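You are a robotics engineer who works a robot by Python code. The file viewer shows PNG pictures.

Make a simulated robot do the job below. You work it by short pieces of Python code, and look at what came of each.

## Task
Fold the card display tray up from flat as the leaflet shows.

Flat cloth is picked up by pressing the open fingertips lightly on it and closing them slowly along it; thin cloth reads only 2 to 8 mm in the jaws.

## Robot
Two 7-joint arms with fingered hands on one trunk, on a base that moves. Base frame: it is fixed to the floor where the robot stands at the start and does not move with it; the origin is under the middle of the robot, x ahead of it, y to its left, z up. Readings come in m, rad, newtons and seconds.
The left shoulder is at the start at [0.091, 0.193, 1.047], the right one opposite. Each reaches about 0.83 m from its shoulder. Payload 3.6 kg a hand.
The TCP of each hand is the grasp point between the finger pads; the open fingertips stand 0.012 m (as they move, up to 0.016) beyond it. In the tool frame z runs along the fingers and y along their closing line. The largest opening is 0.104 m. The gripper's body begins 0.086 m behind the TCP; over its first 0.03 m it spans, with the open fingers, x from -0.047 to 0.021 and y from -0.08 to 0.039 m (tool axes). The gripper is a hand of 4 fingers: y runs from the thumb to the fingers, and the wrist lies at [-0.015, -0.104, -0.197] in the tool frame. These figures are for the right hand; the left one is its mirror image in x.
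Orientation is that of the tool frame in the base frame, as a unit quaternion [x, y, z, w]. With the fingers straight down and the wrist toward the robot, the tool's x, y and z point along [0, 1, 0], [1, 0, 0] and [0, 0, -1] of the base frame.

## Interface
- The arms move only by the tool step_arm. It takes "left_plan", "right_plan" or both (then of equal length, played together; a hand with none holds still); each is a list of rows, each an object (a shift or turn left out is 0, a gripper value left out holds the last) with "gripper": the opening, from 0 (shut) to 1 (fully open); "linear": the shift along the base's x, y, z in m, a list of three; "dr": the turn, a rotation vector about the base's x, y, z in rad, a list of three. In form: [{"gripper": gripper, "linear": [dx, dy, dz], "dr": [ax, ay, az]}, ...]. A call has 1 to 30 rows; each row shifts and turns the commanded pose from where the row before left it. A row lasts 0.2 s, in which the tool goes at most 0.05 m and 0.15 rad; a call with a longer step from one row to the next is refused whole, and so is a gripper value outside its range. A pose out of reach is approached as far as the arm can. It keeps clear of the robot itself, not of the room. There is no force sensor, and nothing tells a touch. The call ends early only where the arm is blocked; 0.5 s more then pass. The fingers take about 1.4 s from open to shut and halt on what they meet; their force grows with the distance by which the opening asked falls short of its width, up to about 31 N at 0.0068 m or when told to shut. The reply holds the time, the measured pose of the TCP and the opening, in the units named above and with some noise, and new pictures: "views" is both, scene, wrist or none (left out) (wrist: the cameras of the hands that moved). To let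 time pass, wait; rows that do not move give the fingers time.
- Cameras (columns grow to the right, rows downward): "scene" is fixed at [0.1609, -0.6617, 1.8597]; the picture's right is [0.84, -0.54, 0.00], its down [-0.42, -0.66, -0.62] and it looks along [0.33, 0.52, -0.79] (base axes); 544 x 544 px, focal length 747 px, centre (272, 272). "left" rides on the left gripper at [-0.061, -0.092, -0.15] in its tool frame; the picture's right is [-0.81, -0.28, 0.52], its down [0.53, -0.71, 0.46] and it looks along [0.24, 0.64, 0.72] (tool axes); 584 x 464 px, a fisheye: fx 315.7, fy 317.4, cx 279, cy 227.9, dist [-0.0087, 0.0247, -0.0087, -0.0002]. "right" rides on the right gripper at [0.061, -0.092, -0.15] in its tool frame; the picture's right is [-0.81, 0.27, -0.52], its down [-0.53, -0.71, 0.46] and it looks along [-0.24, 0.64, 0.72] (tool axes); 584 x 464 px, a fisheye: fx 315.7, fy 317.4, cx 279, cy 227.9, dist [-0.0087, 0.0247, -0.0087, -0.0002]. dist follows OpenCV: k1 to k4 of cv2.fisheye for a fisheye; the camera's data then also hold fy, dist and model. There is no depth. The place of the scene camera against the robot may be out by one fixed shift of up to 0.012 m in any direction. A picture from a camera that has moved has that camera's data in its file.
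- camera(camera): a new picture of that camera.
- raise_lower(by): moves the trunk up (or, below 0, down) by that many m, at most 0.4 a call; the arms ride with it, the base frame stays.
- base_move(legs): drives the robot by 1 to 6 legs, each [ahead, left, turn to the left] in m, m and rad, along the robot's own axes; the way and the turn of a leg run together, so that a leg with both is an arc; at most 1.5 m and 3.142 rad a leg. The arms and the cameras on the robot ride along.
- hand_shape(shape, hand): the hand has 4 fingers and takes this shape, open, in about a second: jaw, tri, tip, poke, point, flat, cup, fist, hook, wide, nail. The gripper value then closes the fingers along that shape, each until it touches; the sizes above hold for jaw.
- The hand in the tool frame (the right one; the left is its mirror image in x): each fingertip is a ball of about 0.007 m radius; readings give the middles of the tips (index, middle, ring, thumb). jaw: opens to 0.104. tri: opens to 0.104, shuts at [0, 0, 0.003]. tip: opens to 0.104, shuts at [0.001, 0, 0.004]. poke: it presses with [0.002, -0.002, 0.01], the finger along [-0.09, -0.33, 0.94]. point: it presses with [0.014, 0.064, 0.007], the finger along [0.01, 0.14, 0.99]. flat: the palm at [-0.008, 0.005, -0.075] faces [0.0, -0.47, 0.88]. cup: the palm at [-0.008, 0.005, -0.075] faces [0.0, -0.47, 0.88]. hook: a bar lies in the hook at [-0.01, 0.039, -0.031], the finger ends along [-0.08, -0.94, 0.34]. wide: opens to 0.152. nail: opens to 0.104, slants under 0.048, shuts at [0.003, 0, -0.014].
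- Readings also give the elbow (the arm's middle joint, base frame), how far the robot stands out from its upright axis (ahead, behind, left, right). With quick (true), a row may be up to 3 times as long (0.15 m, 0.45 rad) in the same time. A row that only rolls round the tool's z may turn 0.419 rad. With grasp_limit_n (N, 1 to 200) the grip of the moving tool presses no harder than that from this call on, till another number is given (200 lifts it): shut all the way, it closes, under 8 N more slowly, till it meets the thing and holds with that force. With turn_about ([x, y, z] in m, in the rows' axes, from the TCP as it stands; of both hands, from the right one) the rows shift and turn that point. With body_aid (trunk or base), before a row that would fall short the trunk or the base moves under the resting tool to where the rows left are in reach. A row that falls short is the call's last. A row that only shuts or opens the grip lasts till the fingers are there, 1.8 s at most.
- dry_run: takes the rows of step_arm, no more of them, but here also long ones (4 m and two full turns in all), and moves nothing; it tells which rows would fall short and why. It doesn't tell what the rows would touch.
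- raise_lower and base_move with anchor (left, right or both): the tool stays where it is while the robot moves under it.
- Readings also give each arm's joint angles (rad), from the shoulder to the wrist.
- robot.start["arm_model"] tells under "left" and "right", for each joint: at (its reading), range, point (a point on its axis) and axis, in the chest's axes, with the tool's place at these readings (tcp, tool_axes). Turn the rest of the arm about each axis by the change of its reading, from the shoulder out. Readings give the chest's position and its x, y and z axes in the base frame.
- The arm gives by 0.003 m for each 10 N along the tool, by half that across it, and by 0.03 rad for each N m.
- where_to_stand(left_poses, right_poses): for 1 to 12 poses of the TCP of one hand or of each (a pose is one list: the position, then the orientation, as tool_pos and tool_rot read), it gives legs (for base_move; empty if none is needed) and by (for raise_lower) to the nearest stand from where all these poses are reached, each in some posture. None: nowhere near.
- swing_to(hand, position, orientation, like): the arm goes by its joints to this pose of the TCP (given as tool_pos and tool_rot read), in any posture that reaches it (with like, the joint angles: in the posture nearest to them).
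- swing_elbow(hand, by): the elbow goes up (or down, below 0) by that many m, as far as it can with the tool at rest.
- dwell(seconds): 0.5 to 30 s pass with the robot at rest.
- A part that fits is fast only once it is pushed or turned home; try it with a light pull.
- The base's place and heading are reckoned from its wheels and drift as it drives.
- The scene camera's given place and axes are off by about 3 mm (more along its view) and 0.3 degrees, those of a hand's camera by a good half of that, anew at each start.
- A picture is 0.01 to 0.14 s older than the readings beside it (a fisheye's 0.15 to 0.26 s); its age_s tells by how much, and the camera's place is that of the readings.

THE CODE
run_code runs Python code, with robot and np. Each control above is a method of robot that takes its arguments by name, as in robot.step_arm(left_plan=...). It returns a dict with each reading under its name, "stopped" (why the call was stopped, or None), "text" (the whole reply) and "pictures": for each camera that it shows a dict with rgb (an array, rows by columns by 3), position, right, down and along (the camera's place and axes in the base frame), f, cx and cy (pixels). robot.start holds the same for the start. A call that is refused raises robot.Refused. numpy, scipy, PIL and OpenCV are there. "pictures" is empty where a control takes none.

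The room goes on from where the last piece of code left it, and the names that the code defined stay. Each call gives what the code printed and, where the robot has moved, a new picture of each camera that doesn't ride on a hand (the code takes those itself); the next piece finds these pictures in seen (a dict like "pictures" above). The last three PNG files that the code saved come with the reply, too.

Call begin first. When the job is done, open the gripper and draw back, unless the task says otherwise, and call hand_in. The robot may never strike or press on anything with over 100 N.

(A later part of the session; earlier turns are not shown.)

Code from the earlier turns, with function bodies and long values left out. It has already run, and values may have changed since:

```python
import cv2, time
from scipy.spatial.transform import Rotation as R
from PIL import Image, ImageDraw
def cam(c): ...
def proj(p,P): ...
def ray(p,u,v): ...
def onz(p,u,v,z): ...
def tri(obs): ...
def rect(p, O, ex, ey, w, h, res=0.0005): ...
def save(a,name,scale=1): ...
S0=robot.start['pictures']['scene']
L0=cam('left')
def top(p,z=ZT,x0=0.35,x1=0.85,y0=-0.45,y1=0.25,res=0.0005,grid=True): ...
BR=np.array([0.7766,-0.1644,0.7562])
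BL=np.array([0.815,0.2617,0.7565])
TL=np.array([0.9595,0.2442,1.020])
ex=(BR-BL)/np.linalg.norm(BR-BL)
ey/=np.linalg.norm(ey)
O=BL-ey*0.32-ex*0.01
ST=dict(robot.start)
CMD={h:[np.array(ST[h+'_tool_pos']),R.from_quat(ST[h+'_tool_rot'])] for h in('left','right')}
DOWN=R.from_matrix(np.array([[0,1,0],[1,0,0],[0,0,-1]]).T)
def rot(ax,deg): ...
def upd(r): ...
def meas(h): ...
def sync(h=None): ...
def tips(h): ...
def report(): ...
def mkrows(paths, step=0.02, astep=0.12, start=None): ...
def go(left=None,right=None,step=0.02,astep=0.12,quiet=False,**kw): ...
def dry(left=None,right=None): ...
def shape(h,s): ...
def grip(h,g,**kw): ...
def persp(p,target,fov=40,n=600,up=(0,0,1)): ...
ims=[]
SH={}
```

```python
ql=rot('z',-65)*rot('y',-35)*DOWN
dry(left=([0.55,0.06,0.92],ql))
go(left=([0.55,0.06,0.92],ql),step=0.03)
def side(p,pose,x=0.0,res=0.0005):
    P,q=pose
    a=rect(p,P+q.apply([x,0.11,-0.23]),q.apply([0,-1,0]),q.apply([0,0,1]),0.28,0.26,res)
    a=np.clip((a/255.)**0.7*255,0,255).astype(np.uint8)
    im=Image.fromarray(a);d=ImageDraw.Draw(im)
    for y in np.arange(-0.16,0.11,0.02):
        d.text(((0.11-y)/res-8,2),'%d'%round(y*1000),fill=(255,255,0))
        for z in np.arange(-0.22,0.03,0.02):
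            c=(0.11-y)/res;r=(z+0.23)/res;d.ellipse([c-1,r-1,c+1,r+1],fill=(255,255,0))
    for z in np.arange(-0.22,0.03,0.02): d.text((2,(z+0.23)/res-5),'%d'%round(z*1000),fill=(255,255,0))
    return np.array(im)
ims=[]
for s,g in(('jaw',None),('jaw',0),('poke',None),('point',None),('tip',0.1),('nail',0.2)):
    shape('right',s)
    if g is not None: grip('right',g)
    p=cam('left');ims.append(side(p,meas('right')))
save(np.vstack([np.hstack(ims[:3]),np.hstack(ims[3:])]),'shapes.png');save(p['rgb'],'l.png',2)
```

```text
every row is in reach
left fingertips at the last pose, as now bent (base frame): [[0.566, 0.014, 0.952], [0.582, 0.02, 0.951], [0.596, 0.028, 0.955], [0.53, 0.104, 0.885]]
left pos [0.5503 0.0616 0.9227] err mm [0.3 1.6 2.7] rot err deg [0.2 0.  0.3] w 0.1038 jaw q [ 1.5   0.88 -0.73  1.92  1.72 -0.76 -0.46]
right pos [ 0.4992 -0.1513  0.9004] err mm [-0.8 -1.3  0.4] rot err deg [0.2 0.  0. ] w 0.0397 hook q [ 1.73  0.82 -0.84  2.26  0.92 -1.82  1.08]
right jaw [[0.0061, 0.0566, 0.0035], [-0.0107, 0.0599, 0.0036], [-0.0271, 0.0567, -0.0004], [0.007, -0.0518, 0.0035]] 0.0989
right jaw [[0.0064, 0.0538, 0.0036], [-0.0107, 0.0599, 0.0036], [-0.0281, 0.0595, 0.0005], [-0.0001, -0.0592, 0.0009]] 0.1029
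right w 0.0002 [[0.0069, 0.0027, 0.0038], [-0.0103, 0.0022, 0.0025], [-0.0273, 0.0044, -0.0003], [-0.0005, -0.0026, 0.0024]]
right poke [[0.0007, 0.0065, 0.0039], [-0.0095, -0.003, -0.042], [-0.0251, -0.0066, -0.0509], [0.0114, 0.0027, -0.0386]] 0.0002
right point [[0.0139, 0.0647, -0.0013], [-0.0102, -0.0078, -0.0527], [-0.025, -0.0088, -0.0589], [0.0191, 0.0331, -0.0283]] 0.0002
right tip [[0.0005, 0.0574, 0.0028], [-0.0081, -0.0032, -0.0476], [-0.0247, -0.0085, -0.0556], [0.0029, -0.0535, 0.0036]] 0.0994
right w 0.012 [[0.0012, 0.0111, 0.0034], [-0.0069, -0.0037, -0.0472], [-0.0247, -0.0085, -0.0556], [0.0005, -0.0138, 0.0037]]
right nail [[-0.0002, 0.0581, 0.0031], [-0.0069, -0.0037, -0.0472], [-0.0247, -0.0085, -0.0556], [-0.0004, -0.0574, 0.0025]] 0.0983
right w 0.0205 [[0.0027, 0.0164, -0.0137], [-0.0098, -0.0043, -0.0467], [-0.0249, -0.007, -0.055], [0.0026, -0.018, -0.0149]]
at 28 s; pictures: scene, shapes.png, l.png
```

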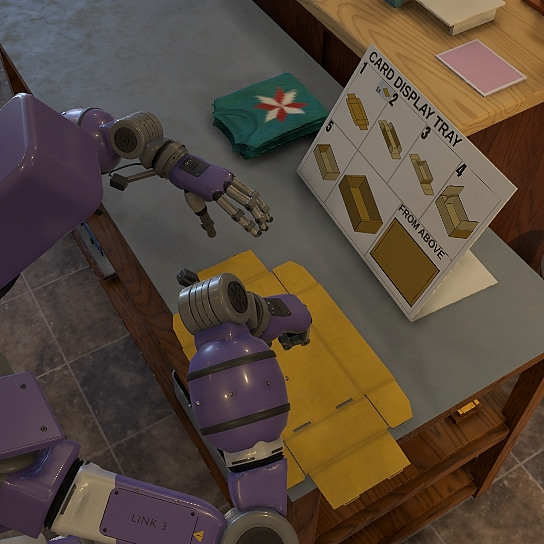

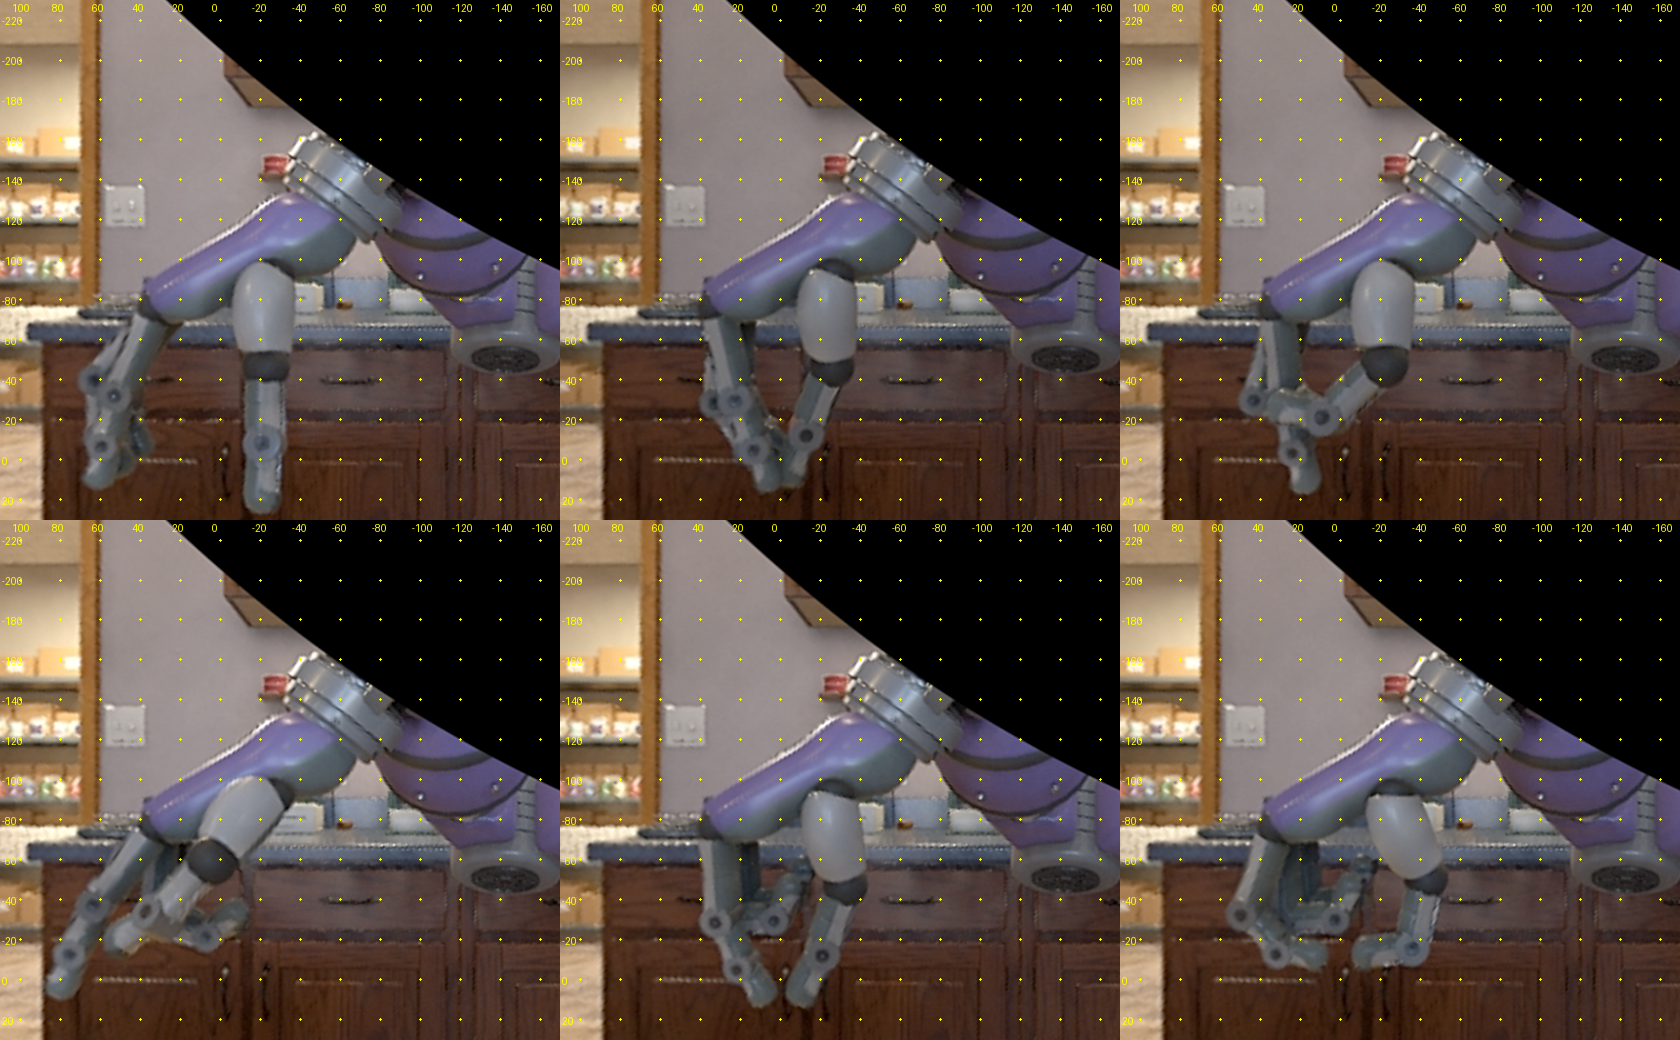

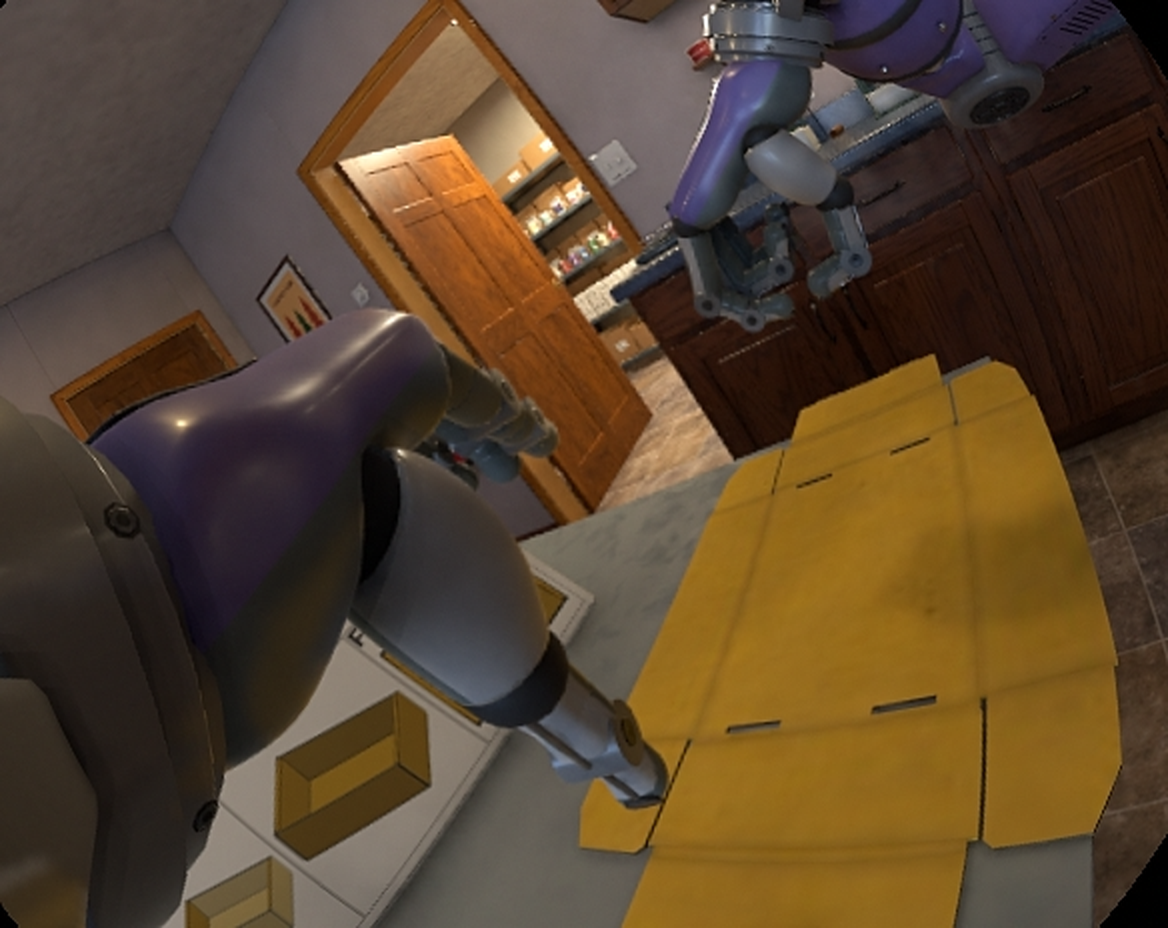

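```python
shape('right','jaw');grip('right',1)
go(left=([0.52,0.10,0.86],rot('z',-20)*rot('y',15)*DOWN),right=([0.52,-0.33,0.86],rot('z',20)*rot('y',15)*DOWN),step=0.03)
robot.dwell(seconds=0.5)
L1=cam('left');R1=cam('right')
CARD=dict(c=np.array([0.5411,-0.1184,0.757]),yaw=-1.9)
def cw(v,u,z=0):
    return CARD['c']+rot('z',CARD['yaw']).apply([v,u,z])
def ctop(p,z=0,v0=-0.16,v1=0.16,u0=-0.27,u1=0.27,res=0.00035,gs=0.02):
    Q=rot('z',CARD['yaw'])
    a=rect(p,cw(v1,u1,z),Q.apply([0,-1,0]),Q.apply([-1,0,0]),u1-u0,v1-v0,res)
    im=Image.fromarray(a);d=ImageDraw.Draw(im)
    for v in np.arange(np.ceil(v0/gs)*gs,v1,gs):
        r=(v1-v)/res;d.text((2,r-5),'%d'%round(v*1000),fill=(255,255,255))
        for u in np.arange(np.ceil(u0/gs)*gs,u1,gs):
            c=(u1-u)/res;d.ellipse([c-1,r-1,c+1,r+1],fill=(0,0,255))
    for u in np.arange(np.ceil(u0/gs)*gs,u1,gs): d.text(((u1-u)/res-8,2),'%d'%round(u*1000),fill=(255,255,255))
    return np.array(im)
save(ctop(L1),'tl.png');save(ctop(R1),'tr.png');save(np.hstack([L1['rgb'],R1['rgb']]),'lr.png',1.5)
```

```text
right jaw [[0.0058, 0.0571, 0.0027], [-0.012, 0.053, 0.0044], [-0.0286, 0.0509, 0.0015], [0.0014, -0.0573, 0.002]] 0.0964
right w 0.0964 [[0.0056, 0.0586, 0.0025], [-0.0113, 0.0596, 0.0026], [-0.0281, 0.0589, -0.0001], [0.0011, -0.0587, 0.001]]
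left pos [0.5185 0.1006 0.8628] err mm [-1.5  0.6  2.8] rot err deg [0. 0. 0.] w 0.1038 jaw q [ 1.88  0.68 -1.08  1.92  1.16 -1.65  0.75]
right pos [ 0.5199 -0.3302  0.8618] err mm [-0.1 -0.2  1.8] rot err deg [ 0.2 -0.  -0.1] w 0.0965 jaw q [ 1.6   1.14 -0.72  1.78  1.34 -1.53  0.15]
at 33 s; pictures: scene, tl.png, tr.png, lr.png
```

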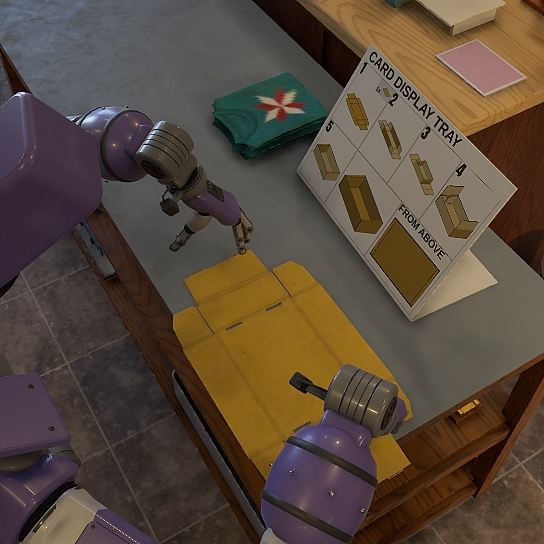

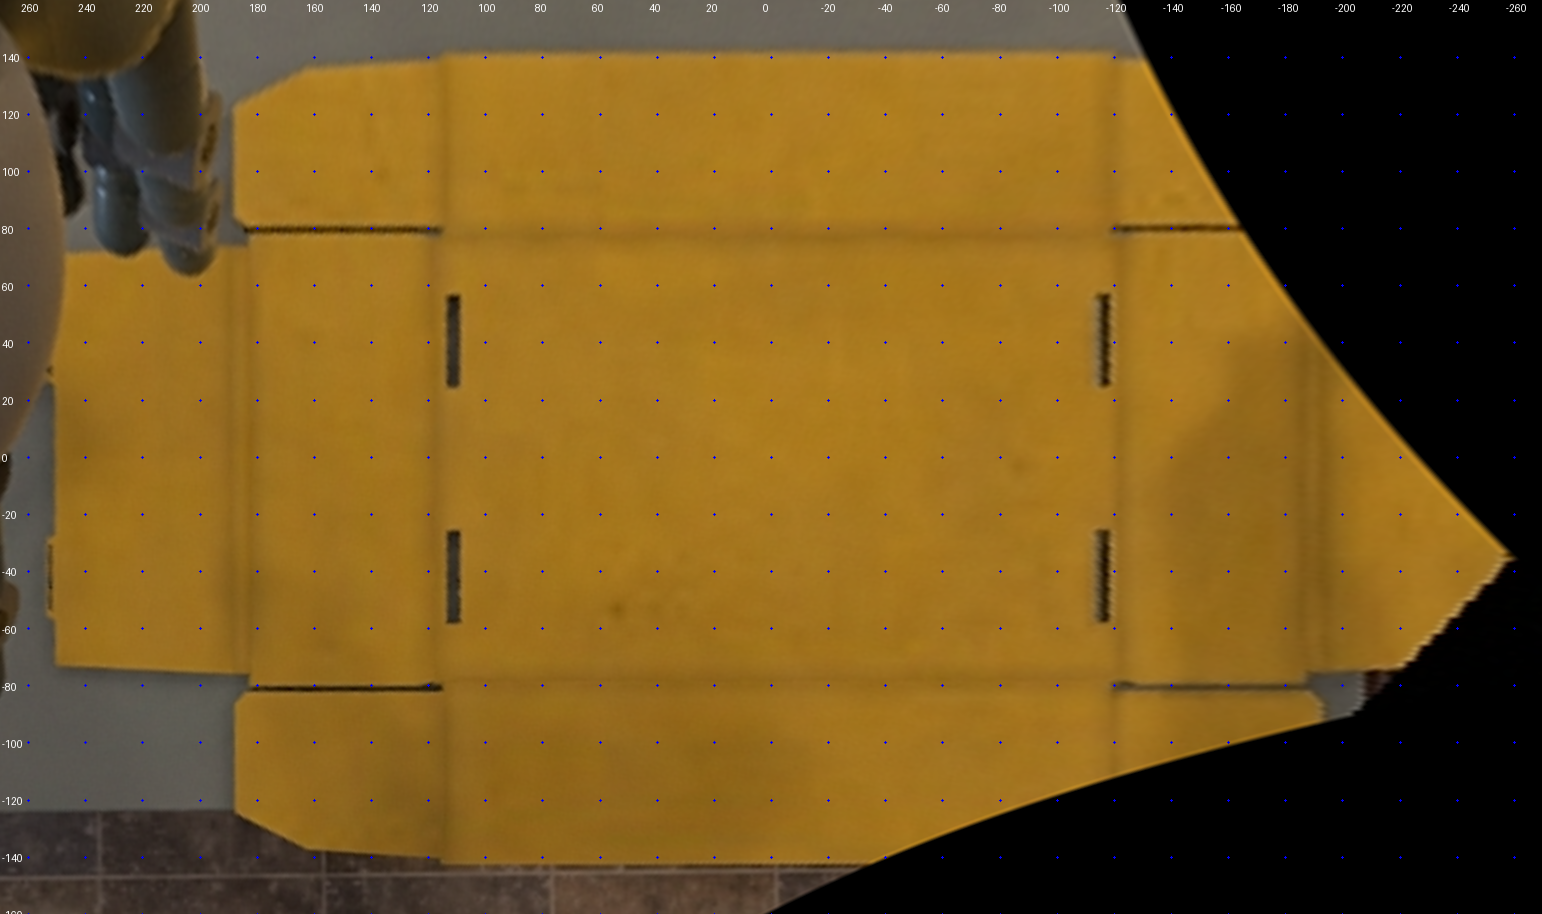

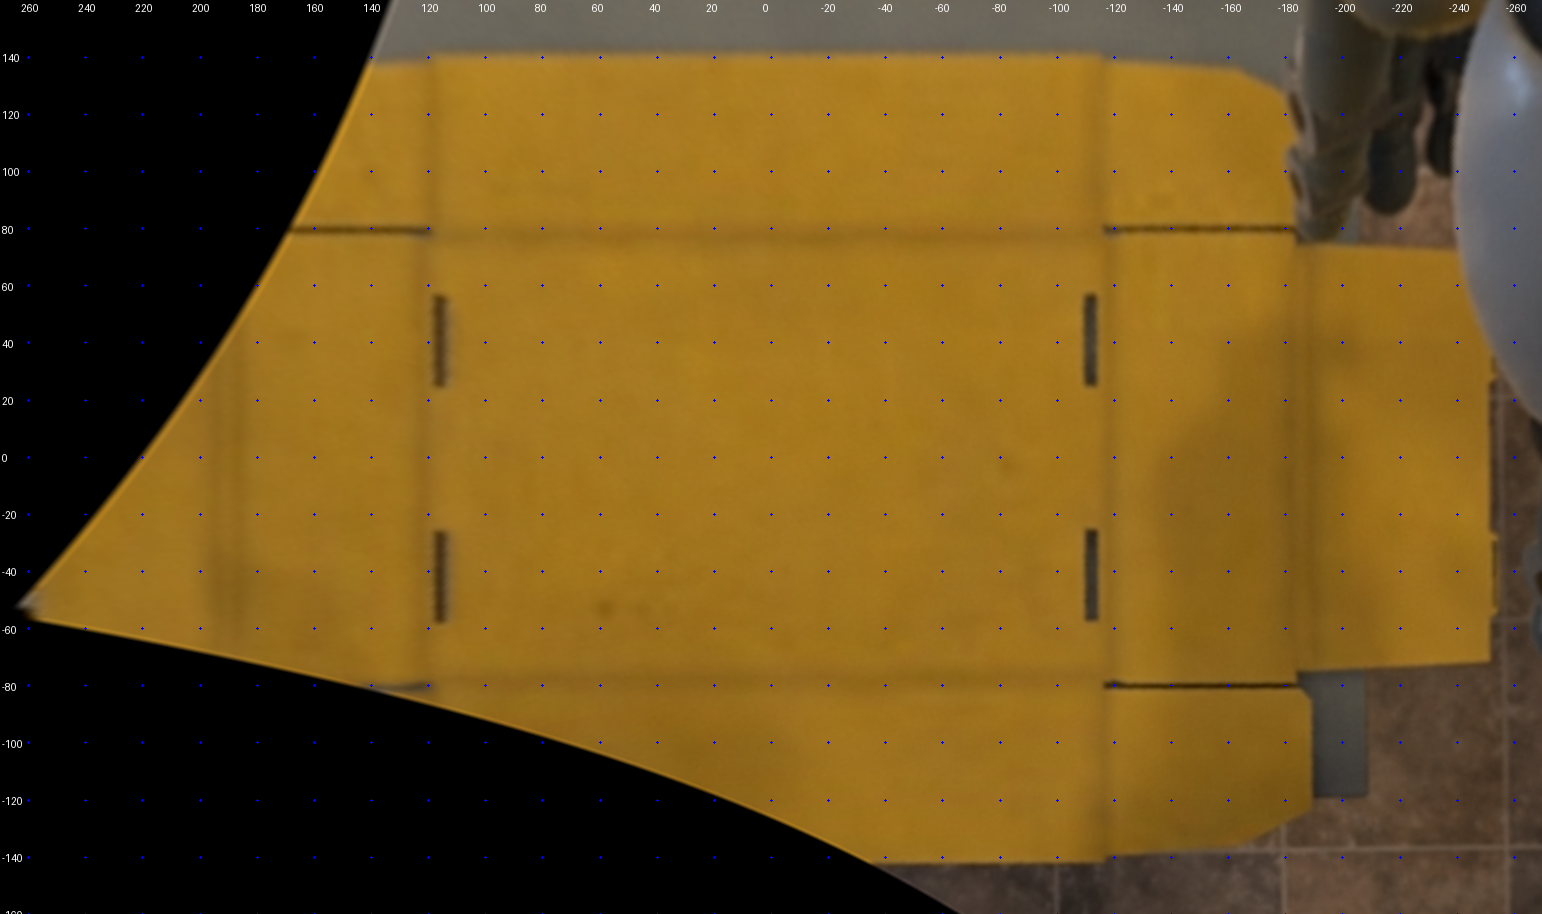

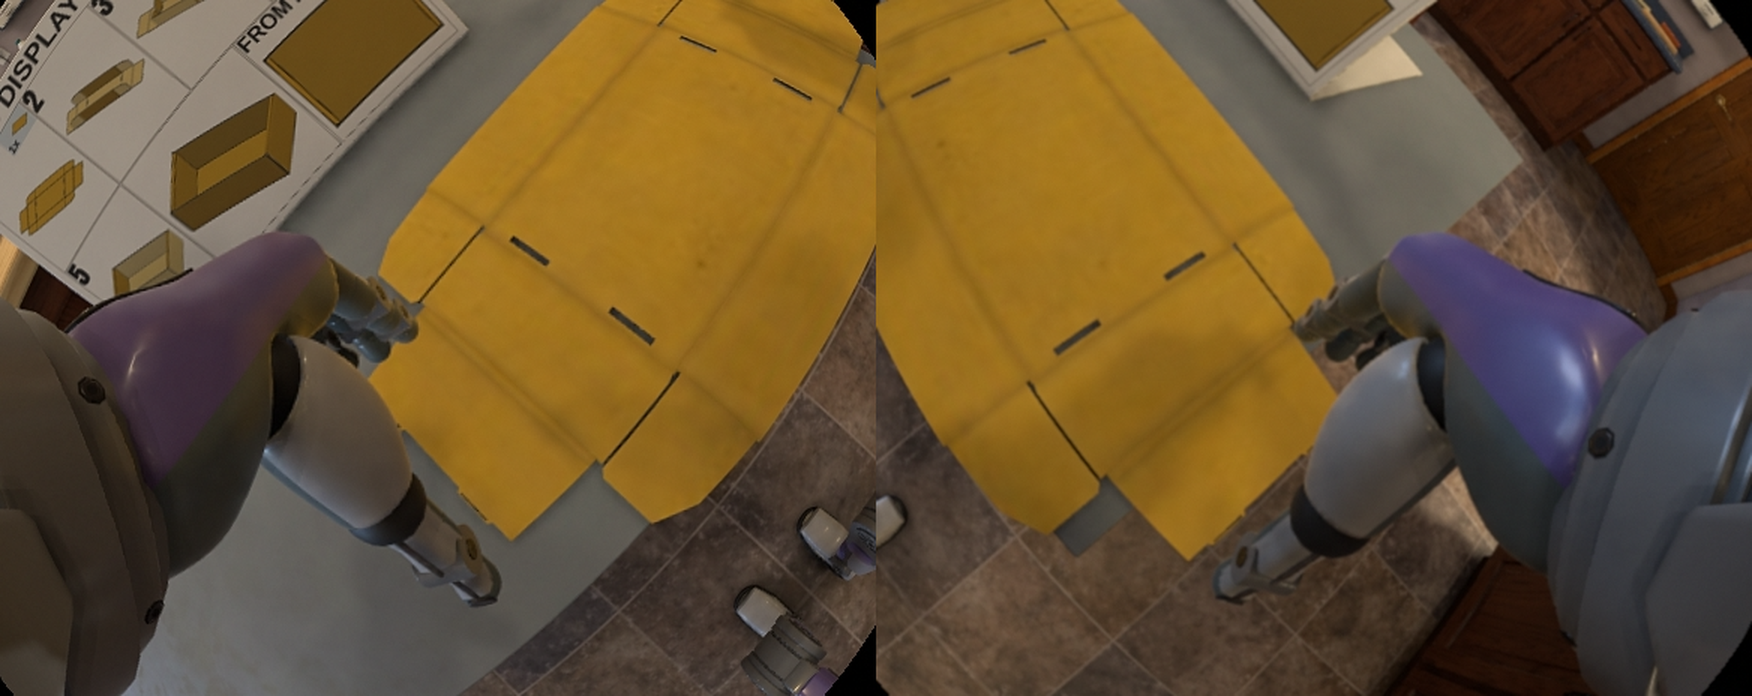

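```python
CARD['c'][2]=0.759
TIP={'point':np.array([0.014,0.0647,-0.001]),'poke':np.array([0.001,0.0065,0.004])}
def mir(h,v): return np.array(v)*([-1,1,1] if h=='left' else 1)
def at(h,P,q,off): return (np.array(P)-q.apply(mir(h,off)),q)
def Q(yaw=0,pitch=0,roll=0):
    # pitch>0: fingers swing forward (along the hand's heading); card yaw included
    return rot('z',CARD['yaw']+yaw)*rot('y',-pitch)*rot('x',roll)*DOWN
qr=Q(20,45)
dry(right=[at('right',cw(-0.16,-0.03,0.05),qr,TIP['point']),at('right',cw(-0.133,-0.03,-0.012),qr,TIP['point']),at('right',cw(-0.04,-0.03,0.05),qr,TIP['point'])])
ql=Q(-80)
dry(left=[(cw(0.0,0.0,0.06),ql),(cw(0.0,0.0,0.01),ql)])
```

```text
right hand would fall short: row 1, 2, 3 (row 1: joint 4 at its end (1 is at the shoulder); short by 0.126 m and 0.524 rad; another posture of the arm reaches the last pose; with body_aid the robot looks for a place from which the rows are in reach)
right fingertips at the last pose, as now bent (base frame): [[0.501, -0.155, 0.802], [0.508, -0.171, 0.802], [0.51, -0.188, 0.805], [0.423, -0.187, 0.721]]
every row is in reach
left fingertips at the last pose, as now bent (base frame): [[0.543, -0.176, 0.767], [0.56, -0.175, 0.766], [0.577, -0.173, 0.77], [0.533, -0.059, 0.768]]
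at 35 s; pictures: scene
```

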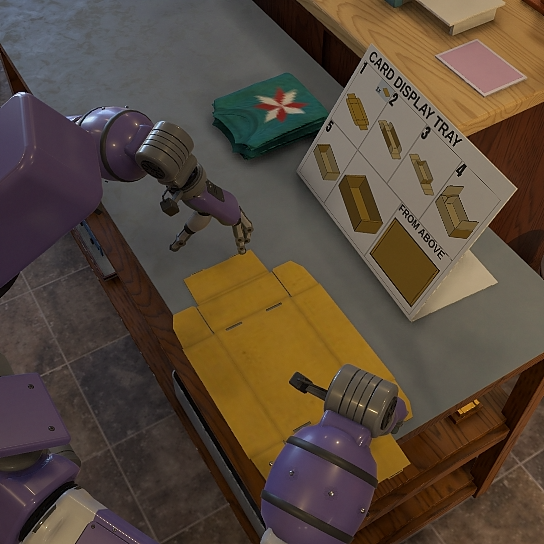

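```python
go(left=([0.52,0.12,0.90],Q(-20,0)),right=([0.52,-0.28,0.90],Q(20,0)),step=0.03,quiet=True)
r=upd(robot.base_move(legs=[[-0.09,-0.11,0]]));print(r['text'][:1200]);sync()
qr=Q(20,45)
dry(right=[at('right',cw(-0.16,-0.03,0.05),qr,TIP['point']),at('right',cw(-0.133,-0.03,-0.012),qr,TIP['point']),at('right',cw(-0.04,-0.03,0.05),qr,TIP['point'])])
ql=Q(-80)
dry(left=[(cw(0.0,0.0,0.06),ql),(cw(0.0,0.0,0.01),ql)])
L1=cam('left');R1=cam('right')
save(ctop(L1),'tl.png');save(ctop(R1),'tr.png')
```

```text
time_s: 39.9
left_tool_pos: [0.4279, 0.0124, 0.9022]
left_tool_rot: [0.83, 0.558, -0.001, 0.002]
left_grip_width: 0.1038
left_shape: jaw
left_fingertips: [[-0.0061, 0.0573, 0.0034], [0.0106, 0.0584, 0.0043], [0.0278, 0.0594, 0.0003], [0.0002, -0.0583, 0.0028]]
left_joint angles: [1.868, 0.866, -0.997, 2.131, 1.105, -1.487, 0.749]
left_elbow: [0.2153, 0.3063, 0.9906]
right_tool_pos: [0.4261, -0.3894, 0.9011]
right_tool_rot: [0.589, 0.808, 0.001, 0.001]
right_grip_width: 0.0965
right_shape: jaw
right_fingertips: [[0.0056, 0.0586, 0.0025], [-0.0116, 0.0587, 0.0039], [-0.0281, 0.0589, -0.0001], [-0.0004, -0.0588, 0.0016]]
right_joint angles: [1.581, 1.237, -0.672, 2.049, 1.293, -1.337, 0.389]
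right_elbow: [0.108, -0.5903, 0.9969]
trunk travel left (down, up): [-0.274, 0.262]
robot x, y, heading: [-0.0905, -0.1108, -0.004]
stands out: [0.598, 0.289, 0.487, 0.556]
chest position: [-0.0172, -0.1097, 1.0572]
chest axes: [[0.8139, -0.0012, -0.581], [0.0017, 1.0, 0.0002], [0.581, -0.0011, 0.8139]]
right hand would fall short: row 1, 2 (row 1: joint 4 at its end (1 is at the shoulder); short by 0.135 m and 0.401 rad; another posture of the arm reaches the last pose; with body_aid the robot looks for a place from which the rows are in reach)
right fingertips at the last pose, as now bent (base frame): [[0.501, -0.155, 0.801], [0.508, -0.171, 0.801], [0.51, -0.188, 0.804], [0.423, -0.187, 0.72]]
every row is in reach
left fingertips at the last pose, as now bent (base frame): [[0.544, -0.177, 0.765], [0.561, -0.175, 0.764], [0.578, -0.174, 0.768], [0.533, -0.06, 0.766]]
at 40 s; pictures: scene, tl.png, tr.png
```

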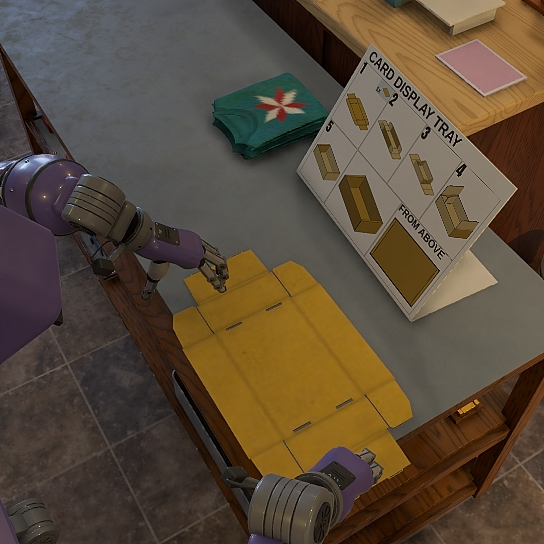

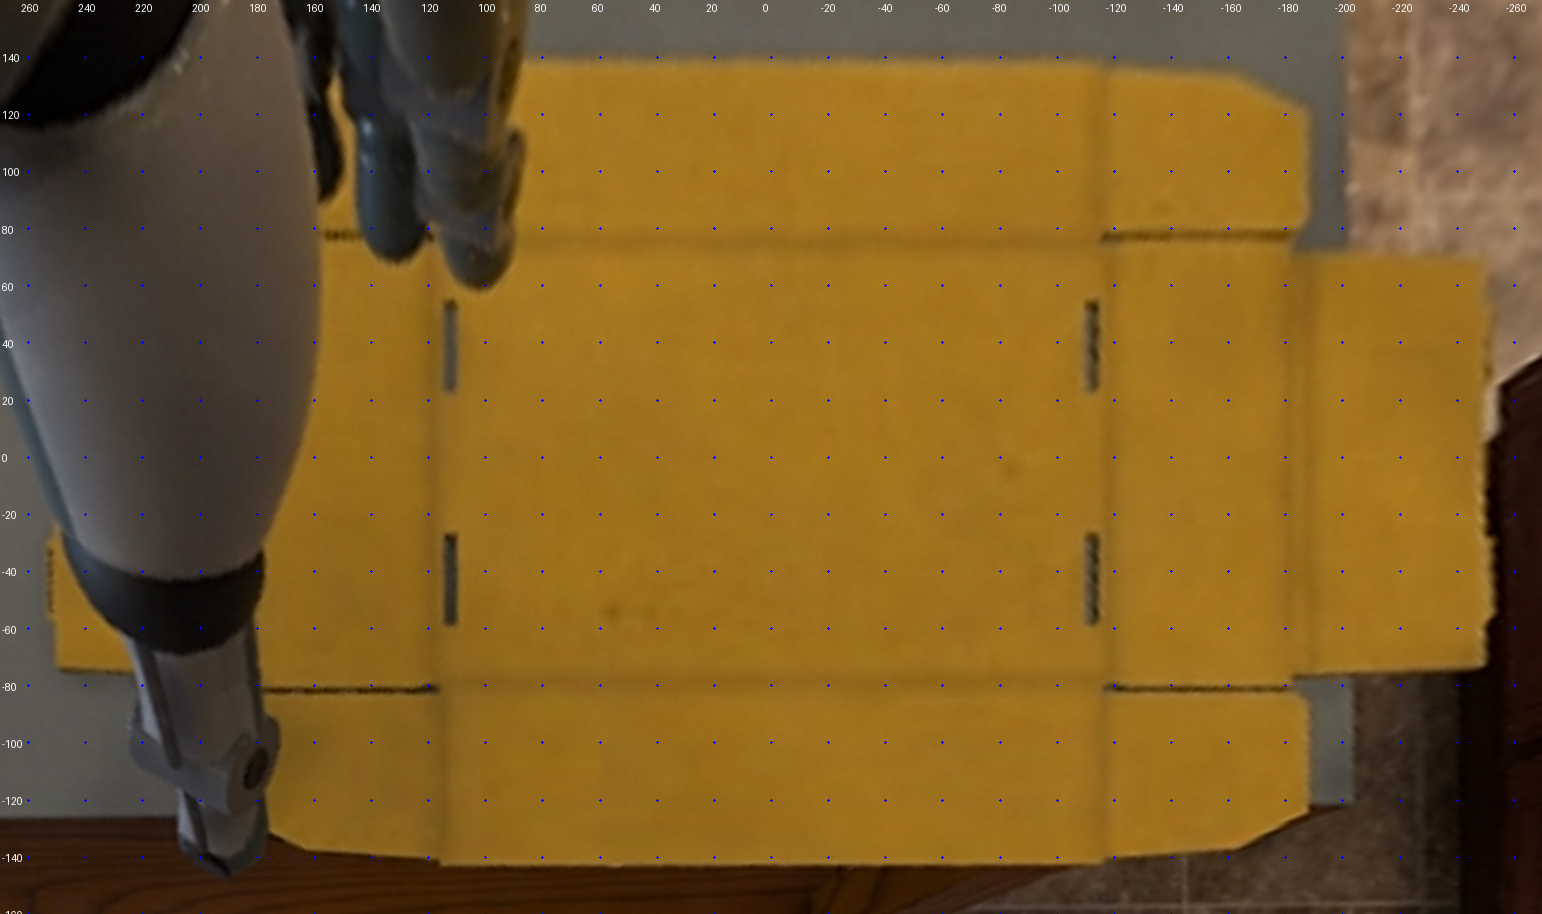

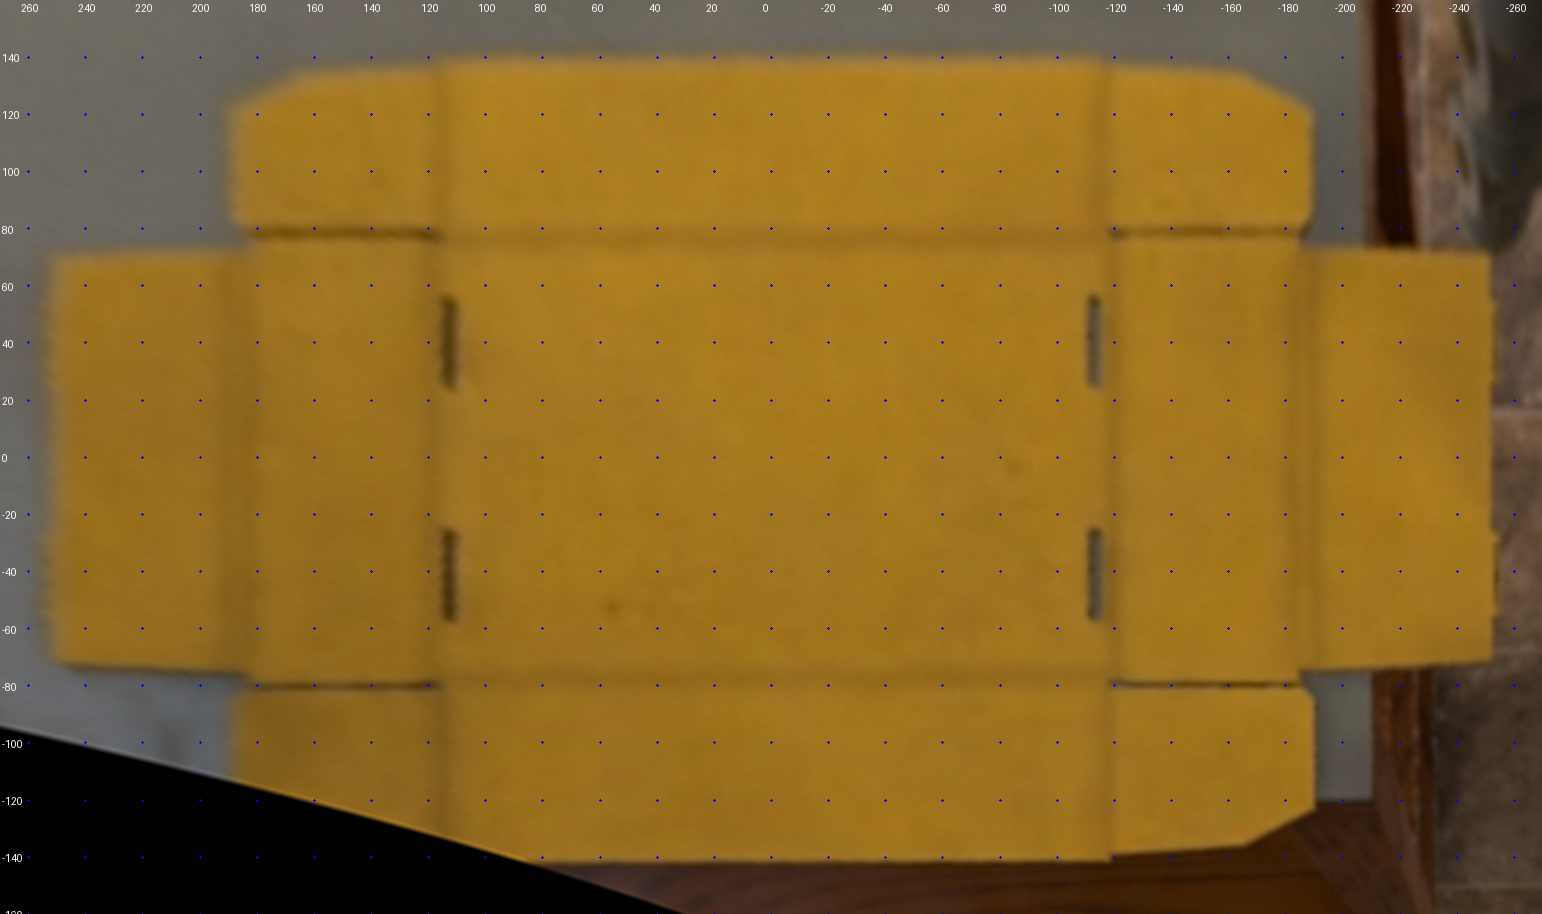

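```python
AM=robot.start['arm_model']
def chest():
    return np.array(ST['chest position']),np.array(ST['chest axes']).T
def fk(h,q,ch=None):
    m=AM[h];Rm=np.eye(3);t=np.zeros(3);pts=[];axs=[]
    for i in range(7):
        p=np.array(m['point'][i]);a=np.array(m['axis'][i]);a=a/np.linalg.norm(a)
        pts.append(Rm@p+t);axs.append(Rm@a)
        Ri=cv2.Rodrigues(a*(q[i]-m['at'][i]))[0]
        t=Rm@(p-Ri@p)+t;Rm=Rm@Ri
    c,A=ch or chest()
    return c+A@(Rm@np.array(m['tcp'])+t),A@Rm@np.array(m['tool_axes']).T,np.array(pts)@A.T+c,np.array(axs)@A.T
def ik(h,P,q,q0=None,ch=None,it=80):
    x=np.array(ST[h+'_joint angles'] if q0 is None else q0,float);lo,hi=np.array(AM[h]['range']).T
    Rt=q.as_matrix()
    for k in range(it):
        p,Rm,pts,axs=fk(h,x,ch)
        e=np.r_[P-p,0.2*R.from_matrix(Rt@Rm.T).as_rotvec()]
        if np.linalg.norm(e)<2e-4: break
        J=np.vstack([np.cross(axs,p-pts).T,0.2*axs.T])
        free=np.ones(7)
        for j in range(3):
            Jf=J*free;d=Jf.T@np.linalg.solve(Jf@Jf.T+1e-4*np.eye(6),e)
            bad=((x<=lo+1e-6)&(d<0))|((x>=hi-1e-6)&(d>0))
            if not bad.any(): break
            free[bad]=0
        d*=min(1,0.25/np.abs(d).max());x=np.clip(x+d,lo,hi)
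    return x,np.linalg.norm(e),pts
for h in('left','right'):
    p,Rm,pts,axs=fk(h,ST[h+'_joint angles']);print(p,ST[h+'_tool_pos'],np.round(pts,3))
for yaw in(0,20,40,60,80):
  for pit in(30,45):
    P,q=at('right',cw(-0.133,-0.03,-0.012),Q(yaw,pit),TIP['point'])
    x,e,pts=ik('right',P,q);print(yaw,pit,np.round(x,2),round(e,4),'elbow',np.round(pts[3],2),'wrist',np.round(pts[5],2),np.linalg.norm(pts[5]-pts[1]))
```

```text
[0.42822043 0.01182965 0.90065883] [0.4279, 0.0124, 0.9022] [[-1.000e-03  1.500e-02  1.046e+00]
 [-1.000e-03  8.300e-02  1.046e+00]
 [ 5.700e-02  1.540e-01  1.026e+00]
 [ 2.140e-01  3.040e-01  9.910e-01]
 [ 2.720e-01  2.350e-01  1.025e+00]
 [ 3.370e-01  6.500e-02  1.098e+00]
 [ 3.680e-01  5.300e-02  1.054e+00]]
[ 0.42636337 -0.39013805  0.9007716 ] [0.4261, -0.3894, 0.9011] [[-1.000e-03 -2.340e-01  1.046e+00]
 [-1.000e-03 -3.020e-01  1.046e+00]
 [ 2.400e-02 -3.910e-01  1.028e+00]
 [ 1.090e-01 -5.910e-01  9.960e-01]
 [ 1.930e-01 -5.560e-01  1.028e+00]
 [ 3.310e-01 -4.360e-01  1.098e+00]
 [ 3.630e-01 -4.260e-01  1.054e+00]]
0 30 [ 0.98  0.56 -1.27  2.29 -0.63 -1.56  1.3 ] 0.0001 elbow [ 0.1  -0.44  0.79] wrist [ 0.16 -0.17  0.83] 0.3013976322376572
0 45 [ 0.76  0.53 -1.19  2.12 -1.08 -1.31  1.43] 0.0 elbow [ 0.05 -0.44  0.77] wrist [ 0.15 -0.16  0.77] 0.34540793262044023
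20 30 [ 0.82  0.8  -0.99  2.34 -0.4  -1.    1.11] 0.0002 elbow [ 0.06 -0.51  0.82] wrist [ 0.18 -0.25  0.83] 0.2874123201722169
20 45 [ 0.54  0.69 -0.82  2.17 -0.95 -0.67  1.37] 0.0 elbow [-0.   -0.48  0.79] wrist [ 0.17 -0.25  0.77] 0.331851854265851
40 30 [ 0.82  0.96 -0.82  2.23  0.11 -0.5   0.72] 0.0 elbow [ 0.06 -0.55  0.86] wrist [ 0.23 -0.32  0.83] 0.31678991089925085
40 45 [ 0.53  0.78 -0.59  2.07 -0.29 -0.11  0.86] 0.0 elbow [ 0.   -0.51  0.81] wrist [ 0.22 -0.33  0.77] 0.35823611322083126
60 30 [ 1.2   1.07 -1.11  1.99  1.6  -0.23 -0.65] 0.0001 elbow [ 0.1  -0.56  0.91] wrist [ 0.3  -0.37  0.83] 0.3765057799031187
60 45 [ 1.49  1.05 -1.65  1.82  0.83  0.41  0.15] 0.0 elbow [ 0.14 -0.56  0.93] wrist [ 0.3  -0.38  0.77] 0.4144672812602646
80 30 [ 1.13  0.82 -0.74  1.65  1.99 -0.88 -1.25] 0.0 elbow [ 0.13 -0.52  0.86] wrist [ 0.39 -0.39  0.83] 0.4496998072491513
80 45 [ 0.98  0.68 -0.58  1.47  2.23 -0.99 -1.6 ] 0.0 elbow [ 0.11 -0.49  0.82] wrist [ 0.38 -0.4   0.77] 0.4849220116625894
at 40 s; pictures: none, as the robot has not moved
```

```python
ql=Q(-85)
go(left=[(cw(0.005,0.02,0.10),ql),(cw(0.005,0.02,0.025),ql)],step=0.025)
for z in(0.018,0.015,0.013,0.012,0.011,0.010,0.009,0.008):
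    go(left=(cw(0.005,0.02,z),ql),quiet=True)
    p,q=meas('left');print(z,np.round((p-CMD['left'][0])*1000,1),np.round(tips('left')[:,2]-0.007,4),np.round(np.array(ST['left_fingertips'])[:,1:]*1000,1).ravel())
```

```text
left pos [ 0.5481 -0.099   0.7852] err mm [ 1.3 -0.4  1.2] rot err deg [-0.1 -0.   0.1] w 0.1038 jaw q [ 1.87  0.24 -1.06  0.89  1.59 -1.33 -1.02]
right pos [ 0.4261 -0.3895  0.9009] err mm [ 0.  -0.1 -0.2] rot err deg [0. 0. 0.] w 0.0965 jaw q [ 1.58  1.24 -0.67  2.05  1.29 -1.33  0.39]
0.018 [-0.5  0.7  0.3] [0.7669 0.766  0.7701 0.7675] [ 57.3   3.4  58.4   4.3  59.4   0.3 -58.3   2.8]
0.015 [-0.2 -0.   0.7] [0.7644 0.7635 0.7676 0.7648] [ 57.3   3.4  58.4   4.3  59.4   0.3 -58.3   2.8]
0.013 [0.1 0.5 2.3] [0.7642 0.7634 0.7675 0.7641] [ 57.3   3.4  58.4   4.3  59.4   0.3 -58.3   2.8]
0.012 [ 0.5 -1.   2.3] [0.7636 0.7635 0.7669 0.7628] [ 57.3   3.4  58.3   3.6  59.4   0.3 -58.3   2.8]
0.011 [ 1.  -0.7  3.3] [0.7638 0.7637 0.7671 0.7626] [ 57.3   3.4  58.3   3.6  59.4   0.3 -58.3   2.8]
0.01 [ 0.9 -0.5  4.1] [0.7638 0.7633 0.7671 0.7621] [ 57.3   3.4  59.1   4.1  59.4   0.3 -58.3   2.8]
0.009 [ 0.6 -1.1  4.9] [0.7637 0.7632 0.7671 0.7628] [ 57.3   3.4  59.1   4.1  59.4   0.3 -59.8   1.8]
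0.008 [-0.6 -0.3  4.3] [0.7621 0.7616 0.7655 0.7612] [ 57.3   3.4  59.1   4.1  59.4   0.3 -59.8   1.8]
at 50 s; pictures: scene
```

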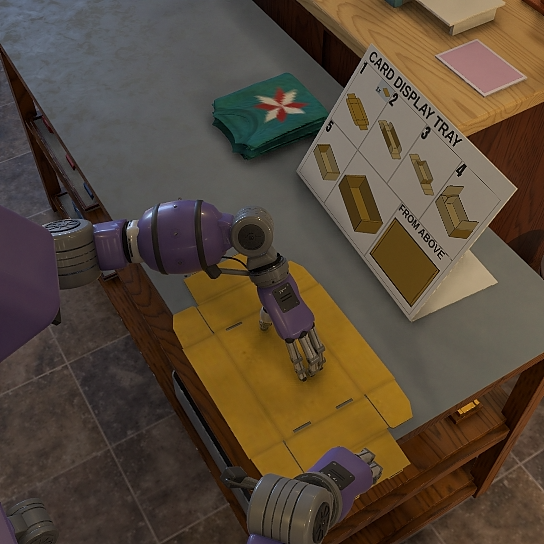

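```python
go(left=(cw(0.005,0.02,0.011),ql),quiet=True)
shape('right','point');upd(robot.dwell(seconds=1));print(ST['right_fingertips'])
TIP['point']=np.array(ST['right_fingertips'][0])
qr=Q(25,42)
path=[at('right',cw(-0.16,-0.16,0.06),Q(30,30),TIP['point']),at('right',cw(-0.17,-0.08,-0.0),qr,TIP['point']),at('right',cw(-0.16,-0.03,-0.018),qr,TIP['point'])]
r=dry(right=path)
```

```text
right point [[0.0144, 0.0642, 0.0003], [-0.0105, -0.0071, -0.0552], [-0.0253, -0.0097, -0.057], [0.0182, 0.0328, -0.027]] 0.0001
[[0.0143, 0.0634, 0.0004], [-0.0103, -0.0069, -0.057], [-0.0249, -0.0105, -0.0621], [0.0175, 0.031, -0.0271]]
every row is in reach
right fingertips at the last pose, as now bent (base frame): [[0.38, -0.143, 0.741], [0.306, -0.201, 0.737], [0.307, -0.217, 0.738], [0.34, -0.156, 0.74]]
at 55 s; pictures: scene
```

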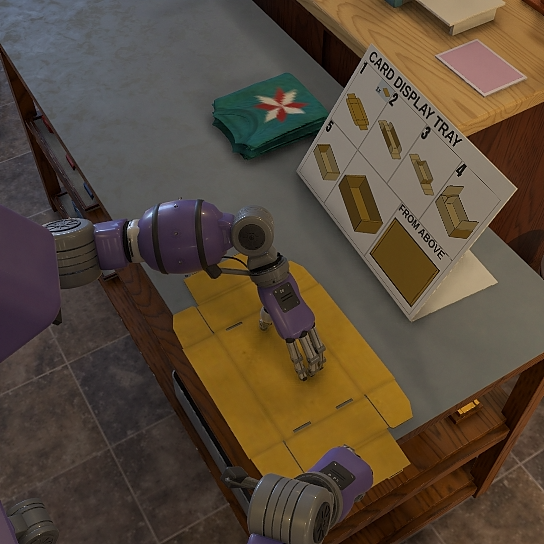

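```python
S=cam('scene');Rr=cam('right')
print(tri([(L0,705/2,800/2),(S,174,373)]))
save(np.hstack([np.array(Image.fromarray(S['rgb']).crop((120,280,352,512)).resize((928,928),Image.LANCZOS)),np.array(Image.fromarray(Rr['rgb']).resize((1168,928),Image.LANCZOS))]),'a.png')
```

```text
(array([0.47085783, 0.29012471, 0.2062643 ]), [array([-0.,  0.]), array([-0., -0.])])
at 55 s; pictures: none, as the robot has not moved
```

View /workdir/runs/start0/a.png

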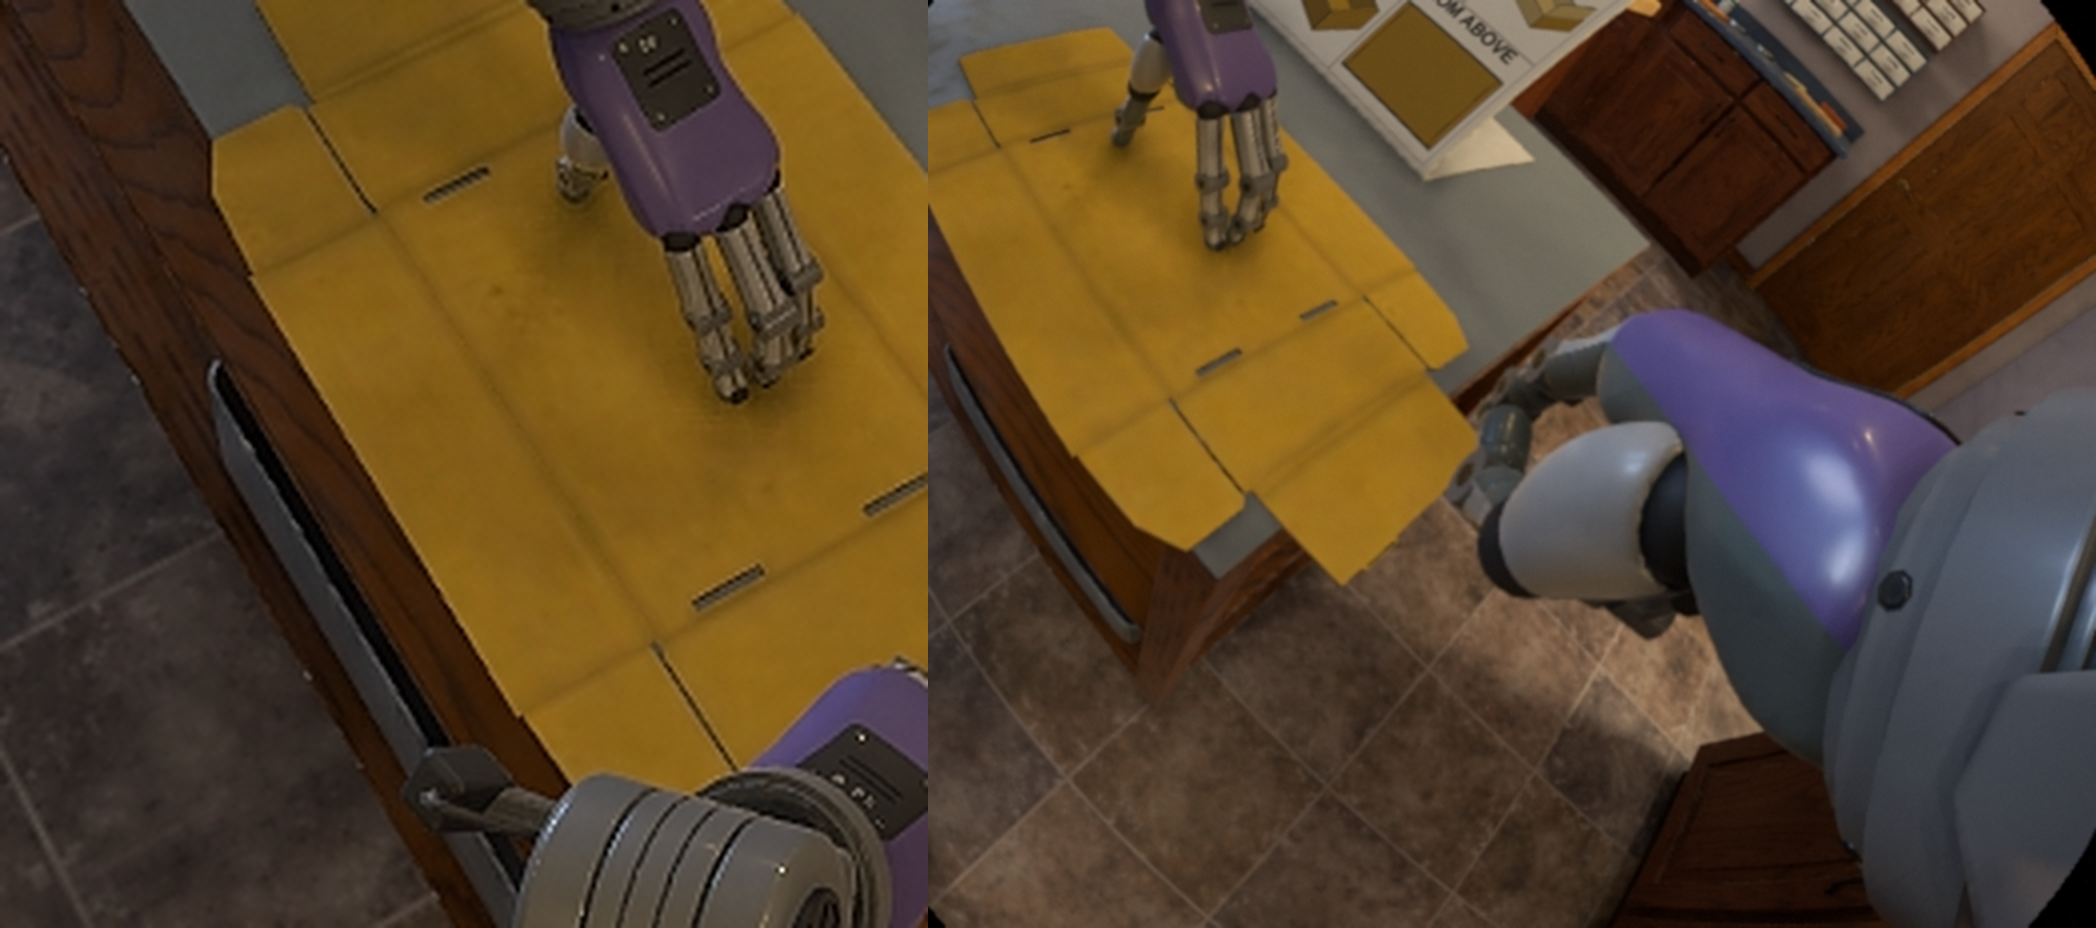

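```python
def look(*cams,scale=1.6,name='v.png',crop=(110,200,470,544)):
    global P_
    P_={};ims=[]
    for c in cams:
        p=cam(c);P_[c]=p
        im=Image.fromarray(p['rgb'])
        if c=='scene': im=im.crop(crop)
        H=int(464*scale);im=im.resize((int(im.width*H/im.height),H),Image.LANCZOS);ims.append(np.array(im))
    save(np.hstack(ims),name)
go(right=path,step=0.02)
go(right=at('right',cw(-0.135,-0.03,-0.016),qr,TIP['point']),step=0.006)
print(tips('right'))
look('left','right')
```

```text
left pos [ 0.5466 -0.0979  0.7726] err mm [-0.2  0.7  2.6] rot err deg [-0.8 -0.3  0.2] w 0.1037 jaw q [ 1.84  0.24 -1.04  0.9   1.59 -1.31 -1.02]
right pos [ 0.34   -0.1753  0.7009] err mm [-2.2 -0.5  2. ] rot err deg [-0.4 -0.1  0.3] w 0.0001 point q [ 0.93  0.94 -1.32  2.26 -0.94 -0.89  1.62]
left pos [ 0.5466 -0.098   0.7726] err mm [-0.2  0.6  2.6] rot err deg [-0.8 -0.3  0.2] w 0.1037 jaw q [ 1.84  0.24 -1.04  0.9   1.59 -1.31 -1.03]
right pos [ 0.3688 -0.1771  0.7008] err mm [ 1.6 -1.4 -0.1] rot err deg [-0.3  0.   0.3] w 0.0001 point q [ 1.    0.93 -1.31  2.2  -0.88 -0.84  1.64]
[[ 0.40663621 -0.14491715  0.74271533]
 [ 0.33319937 -0.20350953  0.73871875]
 [ 0.33340903 -0.2193182   0.74019255]
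 [ 0.36637729 -0.15885179  0.74157736]]
at 60 s; pictures: scene, v.png
```

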